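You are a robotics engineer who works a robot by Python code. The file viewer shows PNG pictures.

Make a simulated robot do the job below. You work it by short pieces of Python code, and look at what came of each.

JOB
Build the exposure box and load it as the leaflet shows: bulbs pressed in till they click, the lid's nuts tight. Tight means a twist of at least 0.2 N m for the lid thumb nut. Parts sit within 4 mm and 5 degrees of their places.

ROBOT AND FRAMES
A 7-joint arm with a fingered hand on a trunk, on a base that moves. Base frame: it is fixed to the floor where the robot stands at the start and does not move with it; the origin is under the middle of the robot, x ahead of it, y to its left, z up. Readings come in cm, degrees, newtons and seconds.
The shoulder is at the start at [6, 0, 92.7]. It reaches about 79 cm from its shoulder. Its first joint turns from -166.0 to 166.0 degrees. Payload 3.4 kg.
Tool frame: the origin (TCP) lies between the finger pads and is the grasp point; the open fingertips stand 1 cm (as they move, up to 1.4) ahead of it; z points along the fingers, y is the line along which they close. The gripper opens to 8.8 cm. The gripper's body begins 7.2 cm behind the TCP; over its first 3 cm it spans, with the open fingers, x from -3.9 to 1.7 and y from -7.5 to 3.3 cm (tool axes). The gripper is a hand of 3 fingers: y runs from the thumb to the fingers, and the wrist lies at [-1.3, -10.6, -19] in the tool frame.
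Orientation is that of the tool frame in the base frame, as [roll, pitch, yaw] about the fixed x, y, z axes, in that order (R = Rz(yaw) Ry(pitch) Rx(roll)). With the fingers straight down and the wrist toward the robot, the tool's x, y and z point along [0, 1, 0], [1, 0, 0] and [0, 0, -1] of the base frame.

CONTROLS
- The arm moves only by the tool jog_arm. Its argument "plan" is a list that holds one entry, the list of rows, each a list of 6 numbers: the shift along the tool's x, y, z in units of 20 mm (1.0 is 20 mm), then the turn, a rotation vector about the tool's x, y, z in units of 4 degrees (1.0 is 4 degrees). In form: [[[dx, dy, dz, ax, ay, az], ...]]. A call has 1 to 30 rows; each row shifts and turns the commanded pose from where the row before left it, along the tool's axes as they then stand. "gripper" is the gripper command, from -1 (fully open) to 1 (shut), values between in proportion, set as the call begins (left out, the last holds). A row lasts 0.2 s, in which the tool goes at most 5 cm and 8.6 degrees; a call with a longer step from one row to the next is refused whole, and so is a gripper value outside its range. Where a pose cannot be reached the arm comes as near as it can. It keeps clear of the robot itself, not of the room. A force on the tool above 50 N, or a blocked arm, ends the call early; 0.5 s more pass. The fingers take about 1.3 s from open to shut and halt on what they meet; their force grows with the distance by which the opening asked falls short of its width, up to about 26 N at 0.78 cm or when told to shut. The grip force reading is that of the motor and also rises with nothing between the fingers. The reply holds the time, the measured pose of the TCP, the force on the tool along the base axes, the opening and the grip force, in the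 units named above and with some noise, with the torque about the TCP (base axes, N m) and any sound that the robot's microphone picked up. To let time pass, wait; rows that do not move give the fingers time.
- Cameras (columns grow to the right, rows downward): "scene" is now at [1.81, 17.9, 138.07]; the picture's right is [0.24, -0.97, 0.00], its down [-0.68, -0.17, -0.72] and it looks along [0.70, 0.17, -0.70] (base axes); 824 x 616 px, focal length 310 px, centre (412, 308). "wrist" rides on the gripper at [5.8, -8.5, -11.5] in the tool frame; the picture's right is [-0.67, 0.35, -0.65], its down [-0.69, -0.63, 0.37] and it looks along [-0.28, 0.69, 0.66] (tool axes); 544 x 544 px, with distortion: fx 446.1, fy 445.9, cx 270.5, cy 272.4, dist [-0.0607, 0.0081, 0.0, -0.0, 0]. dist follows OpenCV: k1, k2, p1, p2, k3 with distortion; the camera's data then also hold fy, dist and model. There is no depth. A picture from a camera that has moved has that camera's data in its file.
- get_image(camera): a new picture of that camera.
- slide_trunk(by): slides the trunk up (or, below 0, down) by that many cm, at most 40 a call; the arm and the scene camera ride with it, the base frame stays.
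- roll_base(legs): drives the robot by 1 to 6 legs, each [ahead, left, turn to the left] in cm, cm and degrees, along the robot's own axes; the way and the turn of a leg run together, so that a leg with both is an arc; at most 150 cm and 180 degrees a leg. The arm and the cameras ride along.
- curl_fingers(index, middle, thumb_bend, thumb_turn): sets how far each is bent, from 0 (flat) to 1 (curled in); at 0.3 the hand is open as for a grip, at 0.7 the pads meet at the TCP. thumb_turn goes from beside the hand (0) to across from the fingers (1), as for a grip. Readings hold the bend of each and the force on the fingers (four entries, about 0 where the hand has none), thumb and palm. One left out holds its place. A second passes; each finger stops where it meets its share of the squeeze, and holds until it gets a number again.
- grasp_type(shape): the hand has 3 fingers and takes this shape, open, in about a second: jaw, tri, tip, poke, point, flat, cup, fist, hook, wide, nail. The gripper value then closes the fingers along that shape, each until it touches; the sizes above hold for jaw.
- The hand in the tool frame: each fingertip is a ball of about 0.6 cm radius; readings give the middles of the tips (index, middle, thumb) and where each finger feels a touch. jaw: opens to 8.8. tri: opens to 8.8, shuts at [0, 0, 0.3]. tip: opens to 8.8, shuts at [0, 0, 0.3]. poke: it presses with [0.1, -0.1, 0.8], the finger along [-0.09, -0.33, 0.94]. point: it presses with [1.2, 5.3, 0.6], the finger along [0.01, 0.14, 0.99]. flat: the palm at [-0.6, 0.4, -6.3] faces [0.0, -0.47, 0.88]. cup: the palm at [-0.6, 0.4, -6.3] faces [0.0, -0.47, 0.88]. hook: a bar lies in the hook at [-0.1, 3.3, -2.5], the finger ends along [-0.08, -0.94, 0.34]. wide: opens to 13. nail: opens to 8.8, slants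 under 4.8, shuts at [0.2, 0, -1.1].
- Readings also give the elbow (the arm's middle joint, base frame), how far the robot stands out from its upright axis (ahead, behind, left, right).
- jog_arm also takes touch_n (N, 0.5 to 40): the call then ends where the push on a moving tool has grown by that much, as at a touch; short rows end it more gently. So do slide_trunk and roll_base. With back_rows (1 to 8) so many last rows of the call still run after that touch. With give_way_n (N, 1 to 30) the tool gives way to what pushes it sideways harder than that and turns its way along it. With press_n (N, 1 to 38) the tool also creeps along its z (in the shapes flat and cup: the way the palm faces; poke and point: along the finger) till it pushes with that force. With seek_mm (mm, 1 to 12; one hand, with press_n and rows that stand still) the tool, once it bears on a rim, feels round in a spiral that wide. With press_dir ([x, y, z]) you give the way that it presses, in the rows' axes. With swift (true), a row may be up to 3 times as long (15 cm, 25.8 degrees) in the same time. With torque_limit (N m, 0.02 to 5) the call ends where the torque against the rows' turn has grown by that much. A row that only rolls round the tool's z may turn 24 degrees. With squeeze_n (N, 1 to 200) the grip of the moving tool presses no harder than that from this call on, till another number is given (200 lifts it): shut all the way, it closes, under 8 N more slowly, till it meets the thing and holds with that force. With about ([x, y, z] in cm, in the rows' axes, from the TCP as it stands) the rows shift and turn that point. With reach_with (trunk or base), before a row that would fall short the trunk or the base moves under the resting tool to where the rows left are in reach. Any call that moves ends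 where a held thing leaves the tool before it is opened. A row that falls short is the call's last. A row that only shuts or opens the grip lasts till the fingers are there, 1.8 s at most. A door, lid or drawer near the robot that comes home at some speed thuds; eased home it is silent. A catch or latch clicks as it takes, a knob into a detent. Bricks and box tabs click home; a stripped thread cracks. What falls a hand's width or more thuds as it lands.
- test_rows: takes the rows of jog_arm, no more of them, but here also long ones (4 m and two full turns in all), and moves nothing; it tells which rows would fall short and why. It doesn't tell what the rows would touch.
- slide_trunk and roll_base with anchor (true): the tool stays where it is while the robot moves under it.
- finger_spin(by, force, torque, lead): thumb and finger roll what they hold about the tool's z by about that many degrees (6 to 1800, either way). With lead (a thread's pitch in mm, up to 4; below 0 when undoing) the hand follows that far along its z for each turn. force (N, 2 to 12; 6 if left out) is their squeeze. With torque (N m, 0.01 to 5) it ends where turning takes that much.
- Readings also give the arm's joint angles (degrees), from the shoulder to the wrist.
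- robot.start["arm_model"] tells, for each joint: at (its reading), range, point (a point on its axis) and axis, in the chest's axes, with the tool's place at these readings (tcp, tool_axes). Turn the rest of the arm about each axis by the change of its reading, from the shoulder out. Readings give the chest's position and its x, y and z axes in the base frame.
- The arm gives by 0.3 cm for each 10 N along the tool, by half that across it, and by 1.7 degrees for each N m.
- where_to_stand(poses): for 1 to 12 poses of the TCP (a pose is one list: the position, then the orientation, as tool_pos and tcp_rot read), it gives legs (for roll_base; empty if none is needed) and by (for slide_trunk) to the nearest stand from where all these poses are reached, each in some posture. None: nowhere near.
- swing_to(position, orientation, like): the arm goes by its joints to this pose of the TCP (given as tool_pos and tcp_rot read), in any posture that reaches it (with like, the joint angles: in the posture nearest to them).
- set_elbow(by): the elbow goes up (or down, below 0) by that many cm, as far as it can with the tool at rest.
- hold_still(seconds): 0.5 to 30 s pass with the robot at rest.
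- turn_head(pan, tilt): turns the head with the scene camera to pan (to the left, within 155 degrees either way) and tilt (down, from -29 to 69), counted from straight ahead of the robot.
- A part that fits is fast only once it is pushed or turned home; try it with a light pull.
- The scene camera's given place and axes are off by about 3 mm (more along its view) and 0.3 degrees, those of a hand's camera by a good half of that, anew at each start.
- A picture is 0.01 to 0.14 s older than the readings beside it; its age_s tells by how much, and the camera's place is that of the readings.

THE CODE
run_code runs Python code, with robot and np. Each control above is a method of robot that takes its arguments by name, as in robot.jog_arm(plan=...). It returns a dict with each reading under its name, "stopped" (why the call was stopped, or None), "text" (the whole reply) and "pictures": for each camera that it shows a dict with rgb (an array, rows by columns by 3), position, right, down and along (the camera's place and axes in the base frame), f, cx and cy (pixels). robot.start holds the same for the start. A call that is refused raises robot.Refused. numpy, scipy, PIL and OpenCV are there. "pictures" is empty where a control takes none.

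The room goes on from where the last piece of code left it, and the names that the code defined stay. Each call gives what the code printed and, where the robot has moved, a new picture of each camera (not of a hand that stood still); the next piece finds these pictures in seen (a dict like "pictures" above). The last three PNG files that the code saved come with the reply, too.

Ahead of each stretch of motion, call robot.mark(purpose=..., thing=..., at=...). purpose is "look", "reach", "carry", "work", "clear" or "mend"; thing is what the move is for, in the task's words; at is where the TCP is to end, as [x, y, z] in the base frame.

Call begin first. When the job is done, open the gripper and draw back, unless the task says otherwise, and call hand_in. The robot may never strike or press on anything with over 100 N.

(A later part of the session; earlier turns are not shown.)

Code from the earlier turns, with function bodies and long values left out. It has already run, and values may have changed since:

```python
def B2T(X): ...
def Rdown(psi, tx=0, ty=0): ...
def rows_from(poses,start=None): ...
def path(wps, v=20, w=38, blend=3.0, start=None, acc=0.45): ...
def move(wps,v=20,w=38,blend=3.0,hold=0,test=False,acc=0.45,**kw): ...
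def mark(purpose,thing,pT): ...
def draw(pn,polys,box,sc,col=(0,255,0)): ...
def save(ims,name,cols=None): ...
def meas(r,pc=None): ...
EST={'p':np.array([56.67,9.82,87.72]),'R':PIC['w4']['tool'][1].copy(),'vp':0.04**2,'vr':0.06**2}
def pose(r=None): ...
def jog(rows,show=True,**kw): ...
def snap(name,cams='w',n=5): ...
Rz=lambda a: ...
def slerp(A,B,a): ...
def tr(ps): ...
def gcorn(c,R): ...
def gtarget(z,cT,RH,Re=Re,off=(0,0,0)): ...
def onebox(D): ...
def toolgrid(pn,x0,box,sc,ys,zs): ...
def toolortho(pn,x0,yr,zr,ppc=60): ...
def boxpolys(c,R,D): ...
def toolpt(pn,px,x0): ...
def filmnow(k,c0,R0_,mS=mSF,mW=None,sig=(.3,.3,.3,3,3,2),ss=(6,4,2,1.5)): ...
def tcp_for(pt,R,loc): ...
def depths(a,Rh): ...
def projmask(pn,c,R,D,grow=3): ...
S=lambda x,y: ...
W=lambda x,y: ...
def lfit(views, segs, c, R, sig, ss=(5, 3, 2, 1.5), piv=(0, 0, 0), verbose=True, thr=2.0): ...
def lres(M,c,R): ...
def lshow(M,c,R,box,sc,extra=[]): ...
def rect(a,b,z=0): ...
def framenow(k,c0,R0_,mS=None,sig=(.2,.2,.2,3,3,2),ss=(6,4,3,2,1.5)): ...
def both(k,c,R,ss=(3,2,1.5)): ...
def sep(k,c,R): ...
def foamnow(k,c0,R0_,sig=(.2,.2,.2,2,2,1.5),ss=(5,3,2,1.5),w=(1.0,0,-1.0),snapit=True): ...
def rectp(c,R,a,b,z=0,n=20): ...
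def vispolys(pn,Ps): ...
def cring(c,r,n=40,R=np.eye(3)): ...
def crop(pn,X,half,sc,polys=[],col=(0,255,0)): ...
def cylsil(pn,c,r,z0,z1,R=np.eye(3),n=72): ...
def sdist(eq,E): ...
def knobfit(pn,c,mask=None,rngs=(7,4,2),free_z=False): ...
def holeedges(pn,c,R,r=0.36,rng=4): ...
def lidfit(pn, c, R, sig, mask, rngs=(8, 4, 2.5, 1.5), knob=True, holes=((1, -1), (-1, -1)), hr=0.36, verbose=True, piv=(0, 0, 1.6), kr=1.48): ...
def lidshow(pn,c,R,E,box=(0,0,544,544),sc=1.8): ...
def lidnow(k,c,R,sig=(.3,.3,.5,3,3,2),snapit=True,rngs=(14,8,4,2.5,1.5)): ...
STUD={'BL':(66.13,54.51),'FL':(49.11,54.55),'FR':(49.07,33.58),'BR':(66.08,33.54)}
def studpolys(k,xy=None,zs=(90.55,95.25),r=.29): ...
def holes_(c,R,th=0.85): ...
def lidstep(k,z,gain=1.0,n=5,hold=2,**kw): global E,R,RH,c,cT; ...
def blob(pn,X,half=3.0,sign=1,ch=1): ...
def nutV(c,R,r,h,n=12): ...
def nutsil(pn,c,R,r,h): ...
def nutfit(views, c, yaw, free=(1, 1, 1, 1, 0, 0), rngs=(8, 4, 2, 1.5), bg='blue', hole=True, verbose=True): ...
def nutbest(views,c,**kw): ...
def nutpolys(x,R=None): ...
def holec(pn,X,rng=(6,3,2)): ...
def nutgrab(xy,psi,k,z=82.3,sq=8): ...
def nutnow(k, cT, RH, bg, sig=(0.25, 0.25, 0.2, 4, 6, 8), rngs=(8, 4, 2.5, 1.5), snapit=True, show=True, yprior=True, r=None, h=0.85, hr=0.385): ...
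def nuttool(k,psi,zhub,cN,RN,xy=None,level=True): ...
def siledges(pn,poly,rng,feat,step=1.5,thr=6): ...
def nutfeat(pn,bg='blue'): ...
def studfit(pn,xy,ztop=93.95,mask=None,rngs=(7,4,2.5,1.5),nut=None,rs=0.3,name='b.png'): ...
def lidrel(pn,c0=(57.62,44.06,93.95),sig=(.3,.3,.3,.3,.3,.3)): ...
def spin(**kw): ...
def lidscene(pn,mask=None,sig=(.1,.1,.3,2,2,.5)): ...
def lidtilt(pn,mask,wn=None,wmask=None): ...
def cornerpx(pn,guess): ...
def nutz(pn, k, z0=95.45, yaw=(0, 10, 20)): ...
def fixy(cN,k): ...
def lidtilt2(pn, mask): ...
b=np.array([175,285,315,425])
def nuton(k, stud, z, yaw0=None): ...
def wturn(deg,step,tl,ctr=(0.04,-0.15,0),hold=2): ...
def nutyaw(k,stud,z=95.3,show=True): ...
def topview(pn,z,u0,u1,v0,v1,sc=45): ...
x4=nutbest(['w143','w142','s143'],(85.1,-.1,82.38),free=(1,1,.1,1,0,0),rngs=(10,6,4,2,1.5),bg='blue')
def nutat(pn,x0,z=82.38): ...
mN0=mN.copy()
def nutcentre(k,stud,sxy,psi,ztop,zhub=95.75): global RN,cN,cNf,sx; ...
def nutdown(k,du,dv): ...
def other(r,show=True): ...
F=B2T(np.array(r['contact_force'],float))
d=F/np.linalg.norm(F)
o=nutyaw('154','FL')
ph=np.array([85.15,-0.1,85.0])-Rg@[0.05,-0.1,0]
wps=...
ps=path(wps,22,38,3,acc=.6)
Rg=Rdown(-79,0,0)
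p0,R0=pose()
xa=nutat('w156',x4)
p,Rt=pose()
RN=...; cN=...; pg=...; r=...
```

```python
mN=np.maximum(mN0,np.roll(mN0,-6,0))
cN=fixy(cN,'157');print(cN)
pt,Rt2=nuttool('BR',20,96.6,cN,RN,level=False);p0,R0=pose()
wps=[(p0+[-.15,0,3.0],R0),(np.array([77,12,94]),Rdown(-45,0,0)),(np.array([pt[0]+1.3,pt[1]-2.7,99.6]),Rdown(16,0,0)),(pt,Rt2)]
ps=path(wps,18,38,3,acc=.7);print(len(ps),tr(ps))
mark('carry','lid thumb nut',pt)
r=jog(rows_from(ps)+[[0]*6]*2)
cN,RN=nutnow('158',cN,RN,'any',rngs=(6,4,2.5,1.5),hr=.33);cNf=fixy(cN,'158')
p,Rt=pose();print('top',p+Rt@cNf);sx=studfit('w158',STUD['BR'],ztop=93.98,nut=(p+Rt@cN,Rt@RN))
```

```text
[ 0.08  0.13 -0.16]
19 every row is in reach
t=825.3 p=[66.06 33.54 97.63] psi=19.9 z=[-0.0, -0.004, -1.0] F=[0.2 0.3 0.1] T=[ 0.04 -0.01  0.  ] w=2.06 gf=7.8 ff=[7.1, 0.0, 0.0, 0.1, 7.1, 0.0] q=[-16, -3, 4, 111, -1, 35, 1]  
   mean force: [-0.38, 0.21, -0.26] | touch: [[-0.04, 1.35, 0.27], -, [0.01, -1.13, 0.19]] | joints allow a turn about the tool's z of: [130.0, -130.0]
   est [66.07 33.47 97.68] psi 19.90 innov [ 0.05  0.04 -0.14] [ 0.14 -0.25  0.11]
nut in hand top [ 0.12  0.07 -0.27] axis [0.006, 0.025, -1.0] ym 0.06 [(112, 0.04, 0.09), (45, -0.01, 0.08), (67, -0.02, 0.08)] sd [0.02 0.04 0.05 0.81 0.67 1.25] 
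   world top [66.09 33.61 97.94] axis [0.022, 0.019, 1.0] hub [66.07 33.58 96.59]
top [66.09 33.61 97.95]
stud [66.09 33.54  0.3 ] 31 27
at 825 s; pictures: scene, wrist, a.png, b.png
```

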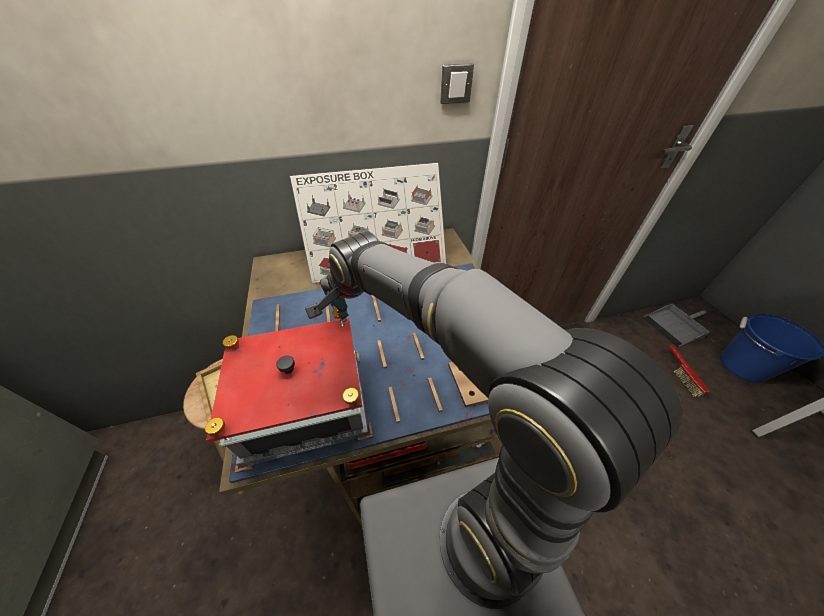

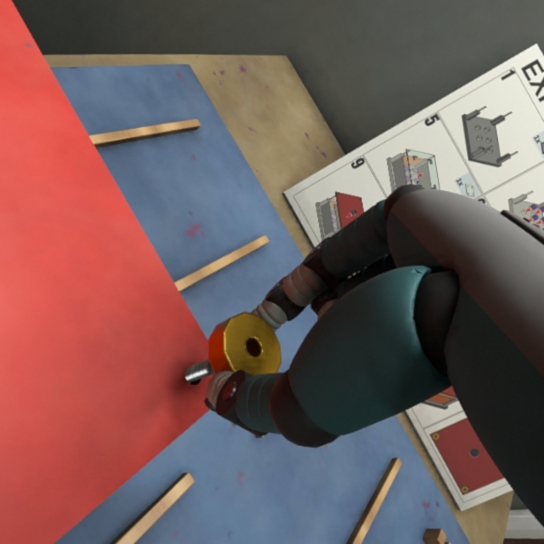

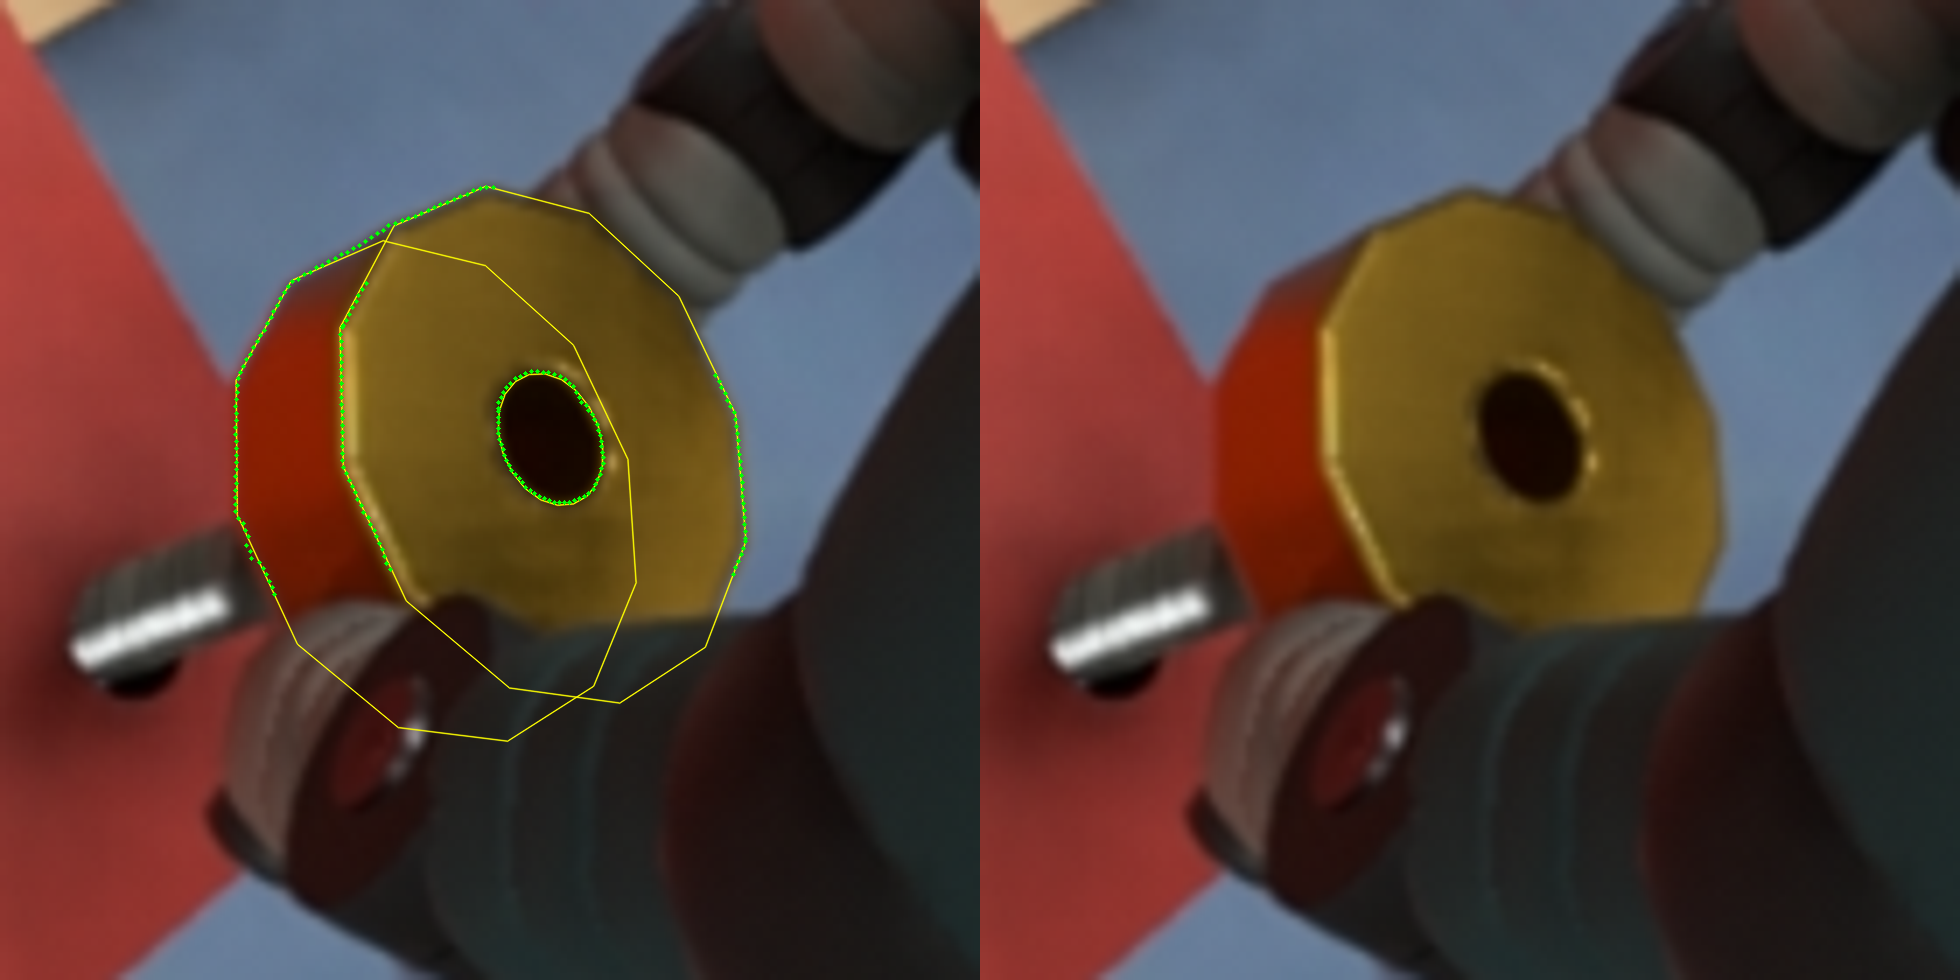

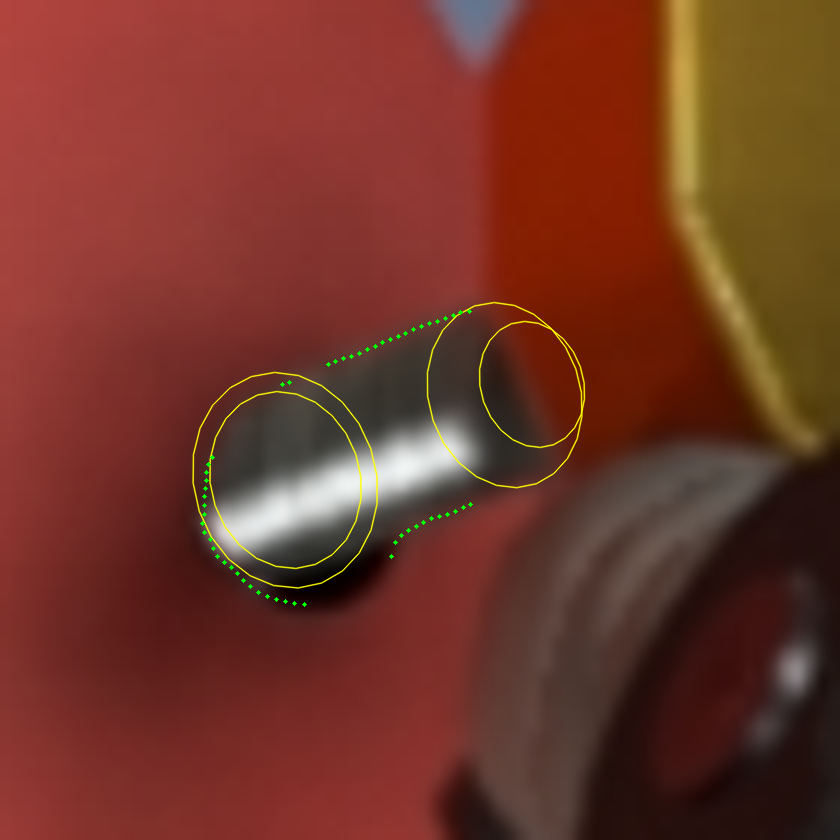

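```python
nutcentre('159','BR',(66.09,33.55),20,93.98)
p,Rt=pose();hub=p+Rt@cNf+(Rt@RN[:,2])*-0.7;d=sx-hub[:2];print('trim',d)
if np.linalg.norm(d)<0.2: r=nutdown('160',*d)
```

```text
[ 0.   -0.07 -0.78]
t=826.7 p=[66.1  33.38 96.83] psi=20.0 z=[0.001, 0.002, -1.0] F=[ 1.1  0.2 -1. ] T=[0.03 0.01 0.01] w=2.12 gf=8.1 ff=[7.1, 0.0, 0.0, 0.0, 7.1, 0.0] q=[-16, -3, 4, 113, 0, 33, 0]  
   mean force: [0.07, 0.04, -0.51] | touch: [[0.08, 1.34, 0.3], -, [-0.09, -1.05, 0.22]] | joints allow a turn about the tool's z of: [130.0, -130.0]
   est [66.09 33.39 96.86] psi 19.97 innov [ 0.03 -0.03 -0.09] [-0.13  0.15  0.06]
nut in hand top [ 0.1   0.07 -0.26] axis [0.01, 0.028, -1.0] ym 0.06 [(110, 0.01, 0.09), (42, -0.04, 0.09), (65, -0.02, 0.06)] sd [0.02 0.04 0.05 0.87 0.71 1.23] 
   world top [66.12 33.5  97.12] axis [0.022, 0.018, 1.0] hub [66.09 33.48 95.77]
top [66.12 33.5  97.12]
stud [66.1  33.51  0.37] 8 46
trim [-0.    0.02]
t=829.7 p=[66.1  33.47 95.42] psi=20.0 z=[0.001, 0.002, -1.0] F=[0.3 1.1 0.7] T=[-0.01  0.01  0.02] w=2.05 gf=8.1 ff=[7.4, 0.0, 0.0, 0.0, 7.8, 0.0] q=[-16, -2, 4, 114, 0, 30, 1] 
   STOP: stopped in row 13: the force on the tool changed by as much as was asked; the commanded pose now lies on the row's line, as far along as the tool got 
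   touch: [[0.05, 1.3, 0.26], -, [0.04, -1.08, 0.29]] | joints allow a turn about the tool's z of: [0.0, 0.0] | stopped in row 13: the force on the tool changed by as much as was asked; the commanded pose now lies on the row's line, as far along as the tool got
   est [66.07 33.44 95.45] psi 19.92 innov [-0.01  0.03  0.37] [-0.11  0.1   0.05]
nut in hand top [ 0.22 -0.07 -0.39] axis [-0.01, 0.024, -1.0] ym -0.07 [(112, 0.11, 0.23), (45, -0.14, 0.19), (62, 0.0, 0.14)] sd [0.02 0.04 0.05 0.74 0.61 1.21] 
   world top [65.93 33.61 95.84] axis [0.024, -0.005, 1.0] hub [65.9  33.62 94.49]
[[0.06, 1.53, 0.35], [-0.74, -0.12, -4.95], [0.11, -1.67, 0.31]]
at 830 s; pictures: scene, wrist, b.png, a.png
```

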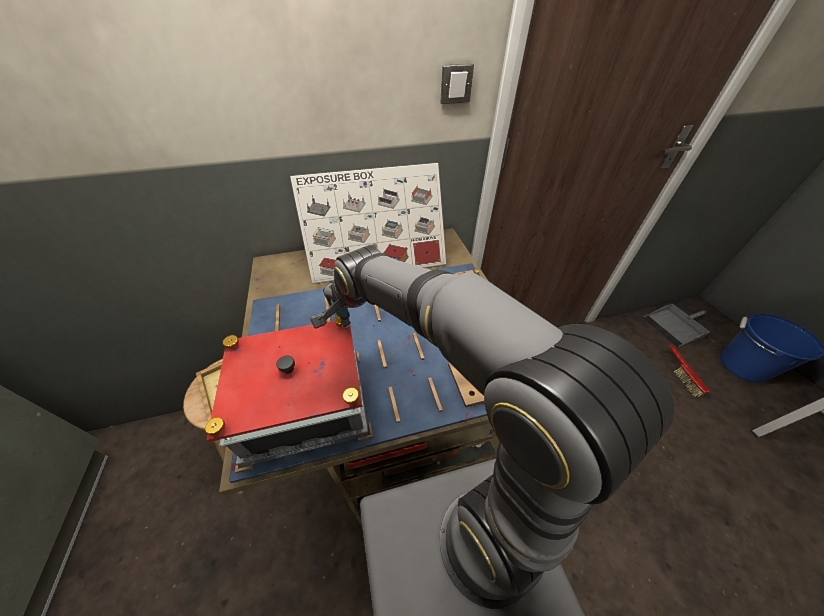

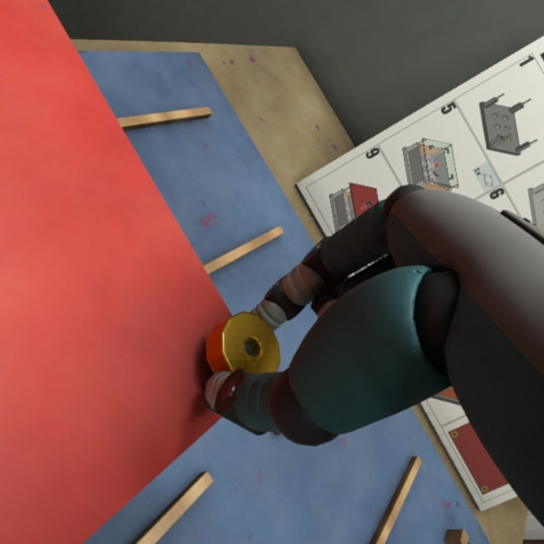

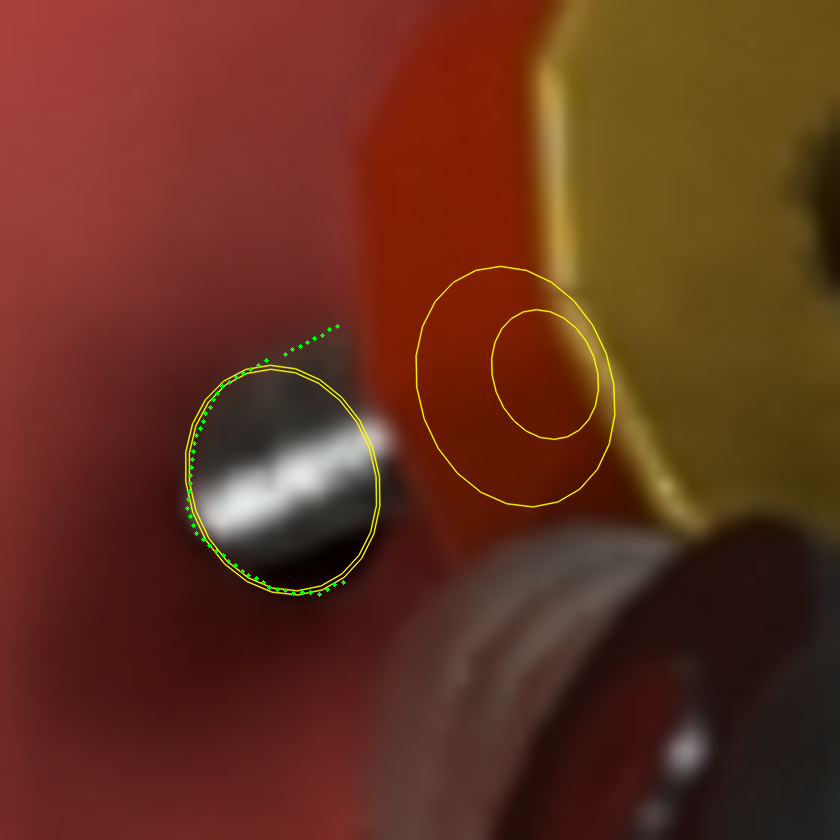

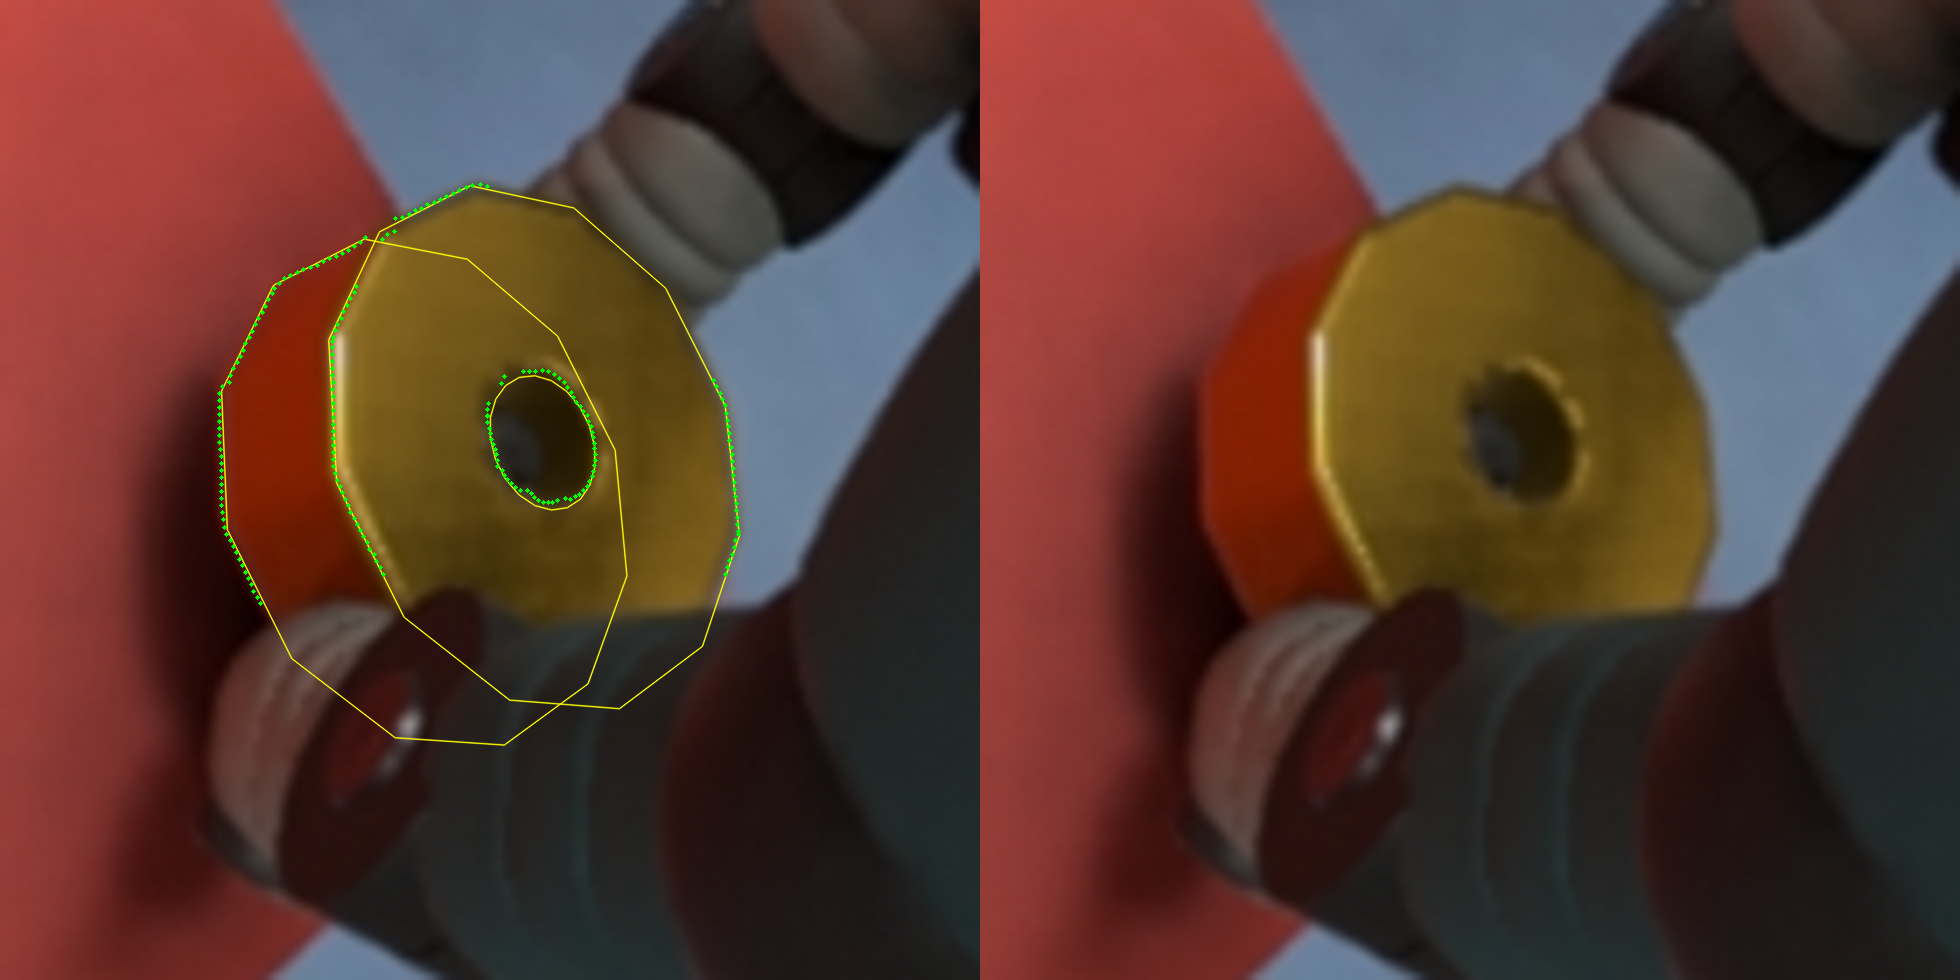

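```python
p0,R0=pose();mark('work','lid thumb nut',p0+[0,0,-.26])
r=spin(by=1200,lead=0.8,force=6)
print(r['stopped'],pose()[0])
snap('161','ws',3)
save([draw('w160',[],b,7),draw('w161',[],b,7)],'b.png')
o=nutyaw('161','BR',95.38)
```

```text
t=889.4 p=[66.01 33.39 94.95] psi=19.8 z=[-0.008, 0.008, -1.0] F=[-1.   0.1  2.7] T=[0.01 0.07 0.05] w=2.28 gf=9.1 ff=[7.2, 0.0, 0.1, 0.0, 11.0, 0.0] q=[-16, -1, 4, 114, 0, 30, 0] 
   STOP: the wrist has no room to roll 
   mean force: [-1.35, -1.03, 4.01] | touch: [[0.08, 1.36, 0.27], -, [0.09, -1.44, 0.36]] | fingers rolled: 1132.0 | strokes: 27 | stopped: the wrist has no room to roll
['contact_force: [-1.0, -0.2, 2.7]', 'mean force: [-1.35, -1.03, 4.01]', 'ft_torque: [-0.01, 0.07, 0.05]', 'grip_width: 2.28', 'gripper_force: 9.1', 'finger forces: [7.2, 0.0, 0.1, 0.0, 11.0, 0.0]', 'fingertips: [[-0.05, 1.69, 0.31], [-0.74, -0.12, -4.95], [0.06, -1.61, 0.18]]', 'touch: [[0.08, 1.36, 0.27], -, [0.09, -1.44, 0.36]]', 'fingers rolled: 1132.0', 'strokes: 27', 'stopped: the wrist has no room to roll']
the wrist has no room to roll [66.   33.36 94.96]
nut [66.01 33.5  12.21] 0.33 in tool [ 0.13  0.05 -0.42]
at 889 s; pictures: scene, wrist, b.png, a.png
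```

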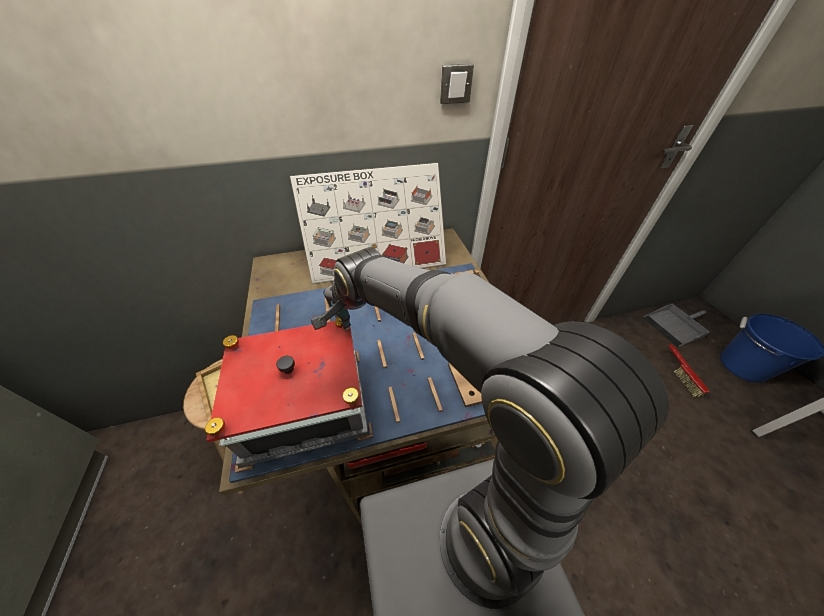

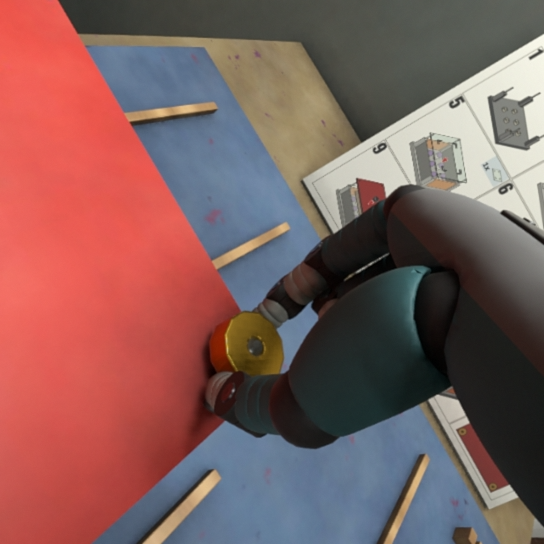

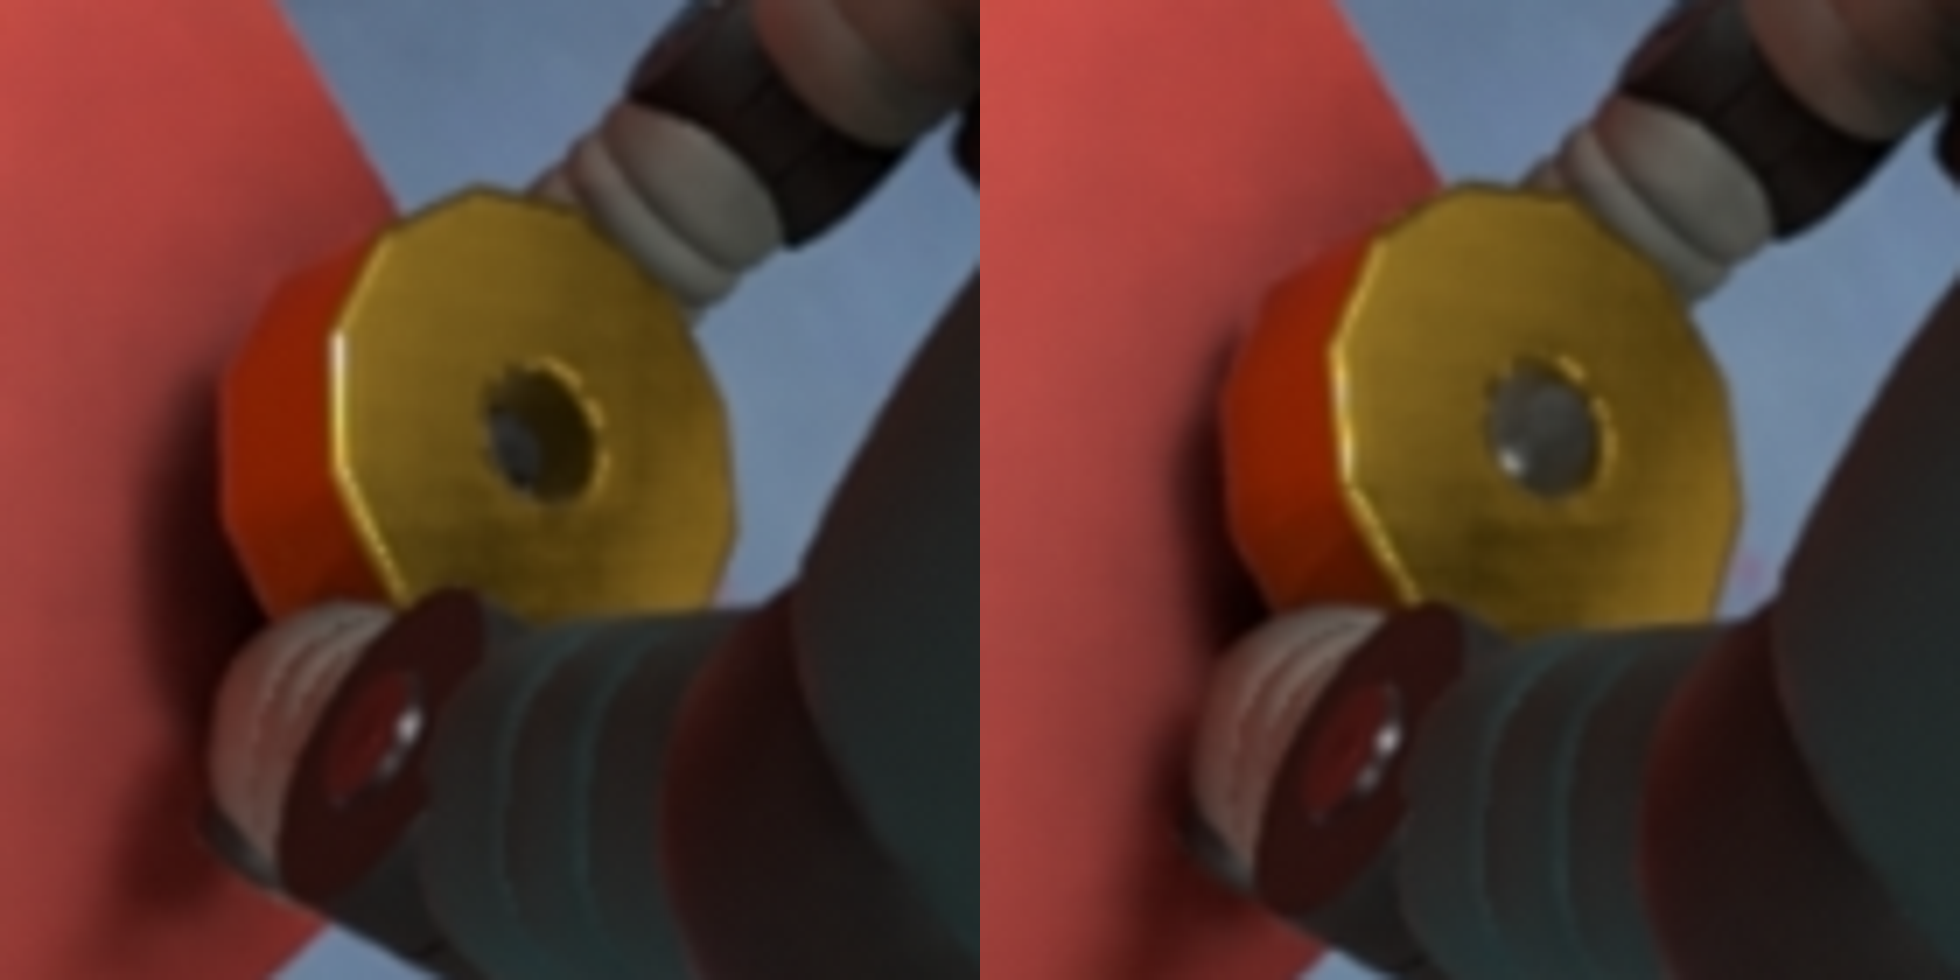

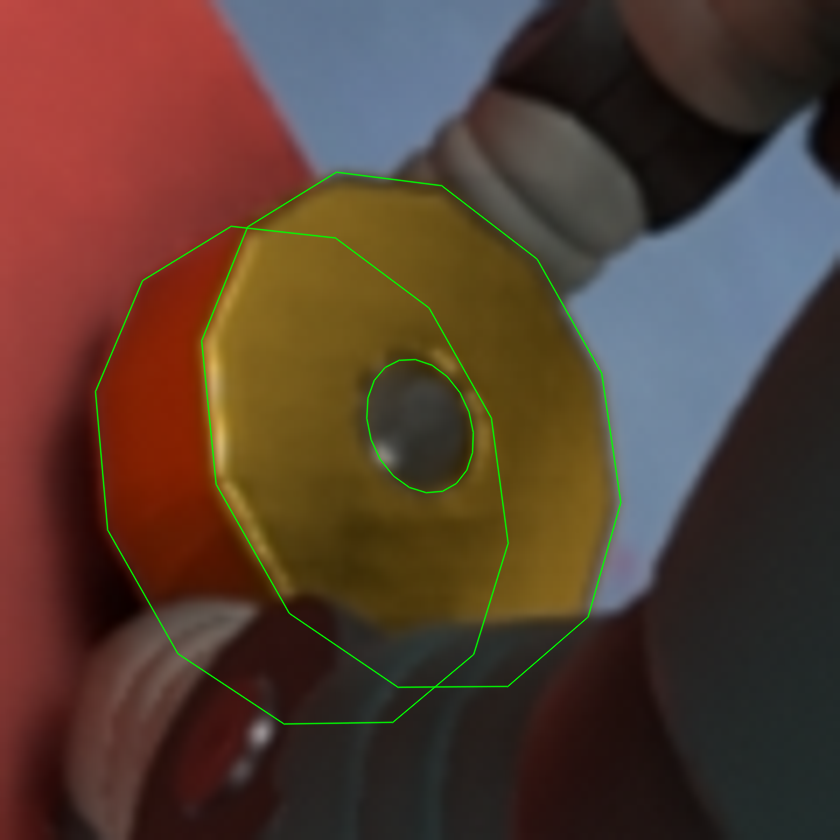

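```python
p0,R0=pose();nBR=np.array([66.03,33.52,95.38])
def jawpose(n,psi,dz=0): R=Rdown(psi,0,0);return (np.array(n)-R@[-0.12,-0.08,-0.1]+[0,0,dz],R)
up=jawpose(nBR,40,2.3);g0=jawpose(nBR,57)
ps=path([(p0+[0,0,1.0],R0),up],8,38,1,acc=.3)
print(tr(ps+path([g0],8,38,start=up)+[jawpose(nBR,a) for a in range(54,-20,-6)]))
mark('clear','lid thumb nut',up[0])
r=jog([[0,0,-.04,0,0,0],[0,0,-.04,0,0,0]]+rows_from(ps,start=(p0+[0,0,.16],R0)),gripper=0.08)
r=robot.grasp_type(shape='jaw');other(r);print(r['fingertips'])
snap('162','ws',2);xn=nuton('162','BR',95.38)
```

```text
every row is in reach
t=892.4 p=[66.25 33.71 97.52] psi=39.9 z=[0.001, -0.004, -1.0] F=[0.1 0.8 0. ] T=[ 0.02  0.   -0.02] w=3.91 gf=0.1 ff=[0.0, 0.0, 0.1, 0.0, 0.1, 0.1] q=[-14, 0, 1, 108, 23, 40, -38]  
   joints allow a turn about the tool's z of: [150.0, -110.0]
   est [66.11 33.69 97.54] psi 39.94 innov [ 0.18  0.05 -0.07] [ 0.06 -0.21  0.11]
t=893.3 p=[66.29 33.87 97.46] psi=39.9 z=[0.001, -0.004, -1.0] F=[ 0.6 -0.3 -0.6] T=[ 0.04 -0.04  0.01] w=8.15 gf=0.0 ff=[0.0, 0.0, 0.0, 0.1, 0.0, 0.1] q=[-14, 0, 1, 108, 23, 40, -38]  
[[0.48, 4.65, 0.35], [-0.9, 4.66, 0.41], [-0.02, -5.05, 0.11]]
nut [65.99 33.57 11.5 ] 0.32 in tool [ 0.   -0.3   2.13]
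at 893 s; pictures: scene, wrist, a.png
```

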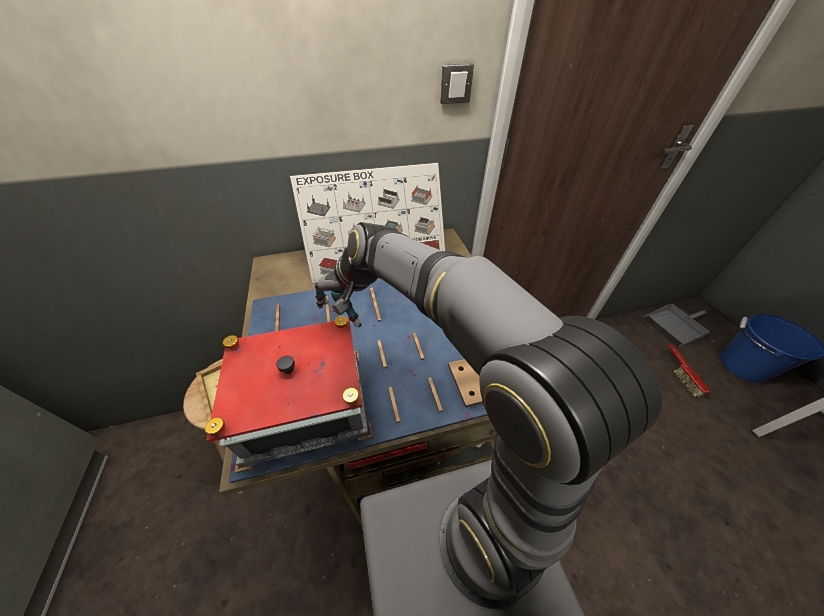

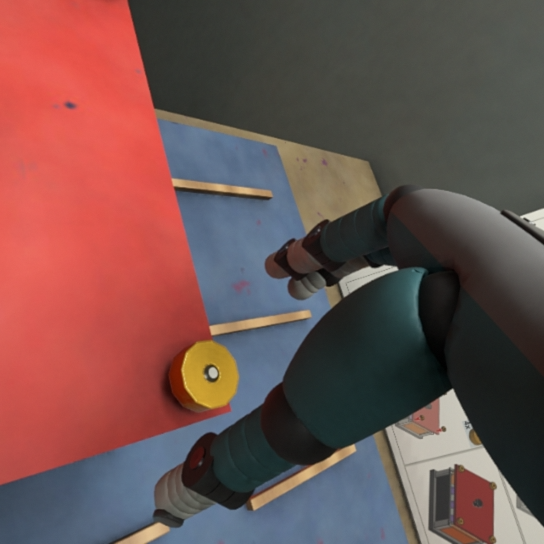

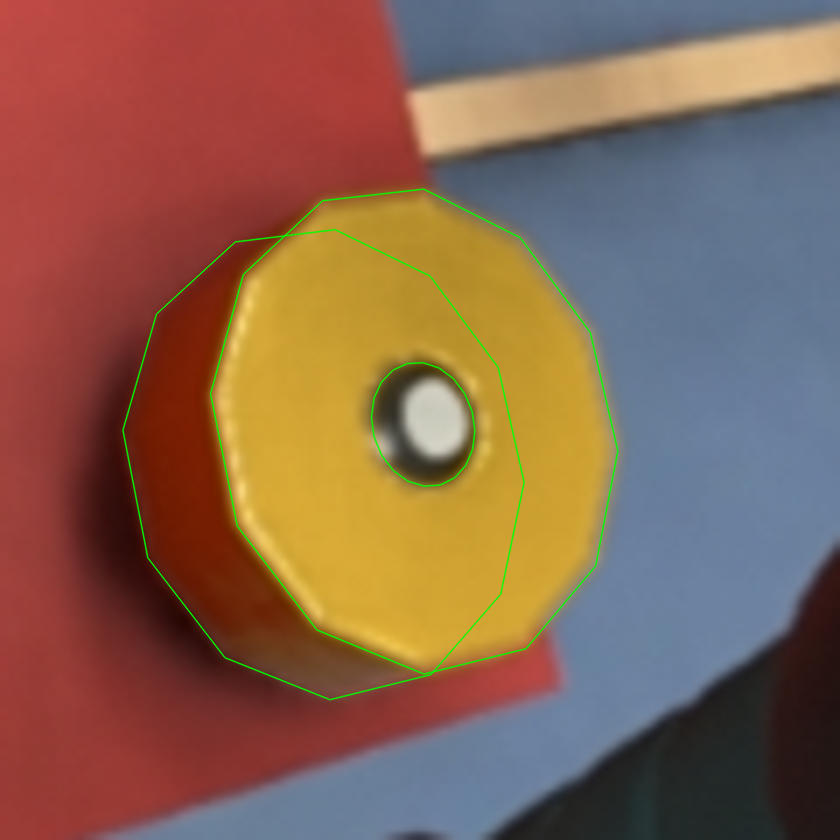

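```python
def jawgrip(n,psi,k,stud,via=[]):
    g0=jawpose(n,psi);mark('reach','lid thumb nut',g0[0])
    r=move(via+[(g0[0]+[0,0,.9],g0[1]),g0],v=7,acc=.3,blend=.8,hold=1,gripper=0.05,touch_n=4)
    snap(k,'ws',2);xn=nuton(k,stud,n[2]);return r,xn
nBR=np.array([66.0,33.56,95.36])
r,xn=jawgrip(nBR,57,'163','BR')
p0,R0=pose();ct=R0.T@(np.r_[xn[:2],nBR[2]]-p0);print(ct,r['fingertips'])
if not r['stopped'] and np.linalg.norm(ct[:2]-[-.12,-.08])<.3:
    mark('work','lid thumb nut',p0)
    r=jog([[0]*6]*3,gripper=1,squeeze_n=24);print(r['fingertips'])
    snap('164','ws',2)
```

```text
t=895.3 p=[65.78 33.56 95.32] psi=57.1 z=[-0.002, -0.001, -1.0] F=[-0.1  0.4  0.5] T=[ 0.01 -0.03  0.  ] w=4.19 gf=0.0 ff=[0.1, 0.0, 0.0, 0.0, 0.0, 0.1] q=[-11, 5, 0, 107, 36, 47, -66]  
   joints allow a turn about the tool's z of: [30.0, -100.0]
   est [65.86 33.65 95.27] psi 57.00 innov [-0.15 -0.09  0.02] [ 0.06  0.15 -0.01]
nut [66.08 33.63 11.61] 0.26 in tool [-0.19  0.1  -0.09]
[-0.19  0.1  -0.09] [[0.52, 2.61, 0.28], [-0.86, 2.67, 0.32], [0.08, -2.81, 0.26]]
t=897.3 p=[65.54 34.04 95.29] psi=57.3 z=[-0.004, 0.0, -1.0] F=[-6.2  4.2  1. ] T=[0.03 0.01 0.12] w=1.51 gf=23.6 ff=[21.2, 9.9, 0.1, 0.0, 21.0, 0.0] q=[-12, 5, 0, 107, 37, 47, -66]  
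   mean force: [-1.26, 0.96, 0.12] | touch: [[0.17, 1.01, 0.32], [-0.88, 1.33, 0.35], [-0.25, -1.08, 0.22]] | joints allow a turn about the tool's z of: [30.0, -100.0]
   est [65.5  33.96 95.26] psi 57.27 innov [-0.36  0.31 -0.01] [ 0.04  0.13 -0.27]
[[0.37, 1.19, 0.36], [-1.03, 1.69, 0.32], [-0.21, -1.38, 0.22]]
at 897 s; pictures: scene, wrist, a.png
```

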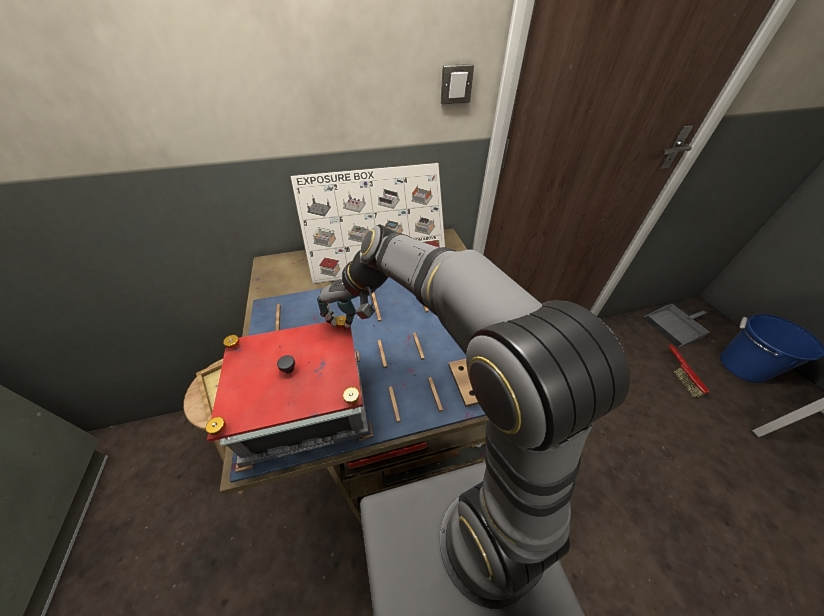

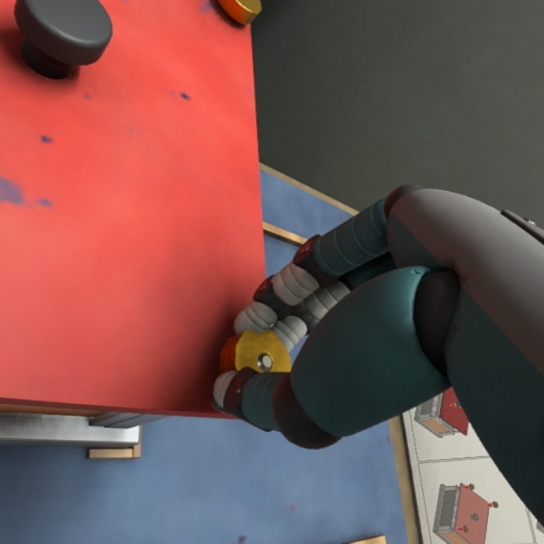

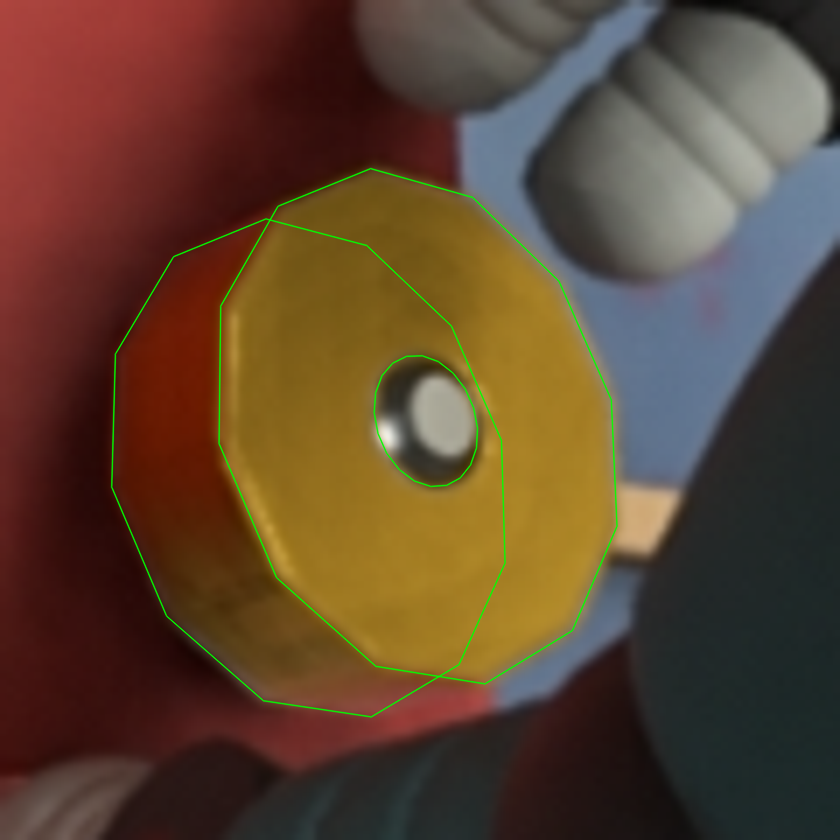

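```python
def twist(r,ct):
    p,R=pose();F=B2T(np.array(r['contact_force'],float));T=B2T(np.array(r['ft_torque'],float));d=R@np.array([ct[0],ct[1],0])/100
    t=T[2]-np.cross(d,F)[2];print('   twist %.3f'%t,'F tool',R.T@F,'tips',r['fingertips'],'ff',r['finger forces'][:2],r['finger forces'][4],r.get('sound') or '');return t
def nutin(k,stud,z):
    snap(k,'w',2);import io,contextlib
    with contextlib.redirect_stdout(io.StringIO()): x=nuton(k,stud,z)
    p,R=pose();ct=R.T@(np.r_[x[:2],z]-p);print('   nut',x,'in tool',ct);return x,ct
STUD['BR']=(66.06,33.6)
xn,ct=nutin('164','BR',95.36);twist(r,ct)
mark('work','lid thumb nut',pose()[0])
r=jog([[-0.04,0,0,0,0,0.75]]*4,torque_limit=0.2,about=[float(ct[0]),float(ct[1]),0])
xn,ct=nutin('165','BR',95.36);twist(r,ct)
```

```text
nut [66.03 33.67  9.13] in tool [-0.6   0.04 -0.1 ]
   twist 0.116 F tool [ 7.5   0.14 -0.97] tips [[0.37, 1.19, 0.36], [-1.03, 1.69, 0.32], [-0.21, -1.38, 0.22]] ff [21.2, 9.9] 21.0 
t=898.6 p=[65.71 34.   95.24] psi=45.8 z=[-0.006, 0.001, -1.0] F=[-9.9  7.3  0.1] T=[0.03 0.01 0.23] w=1.48 gf=24.2 ff=[20.2, 8.9, 0.0, 0.0, 21.4, 0.0] q=[-14, 2, 0, 110, 30, 40, -51]  
   touch: [[0.28, 1.03, 0.26], [-1.03, 1.22, 0.32], [-0.15, -1.03, 0.17]] | joints allow a turn about the tool's z of: [20.0, -110.0]
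   est [65.65 34.03 95.29] psi 45.77 innov [-0.11  0.26  0.02] [ 0.08  0.11 -0.49]
   nut [65.99 33.67  0.98] in tool [-0.49 -0.02 -0.08]
   twist 0.241 F tool [12.24 -1.67 -0.03] tips [[0.37, 1.19, 0.36], [-0.98, 1.56, 0.29], [-0.13, -1.53, 0.24]] ff [20.2, 8.9] 21.4
at 899 s; pictures: scene, wrist, a.png
```

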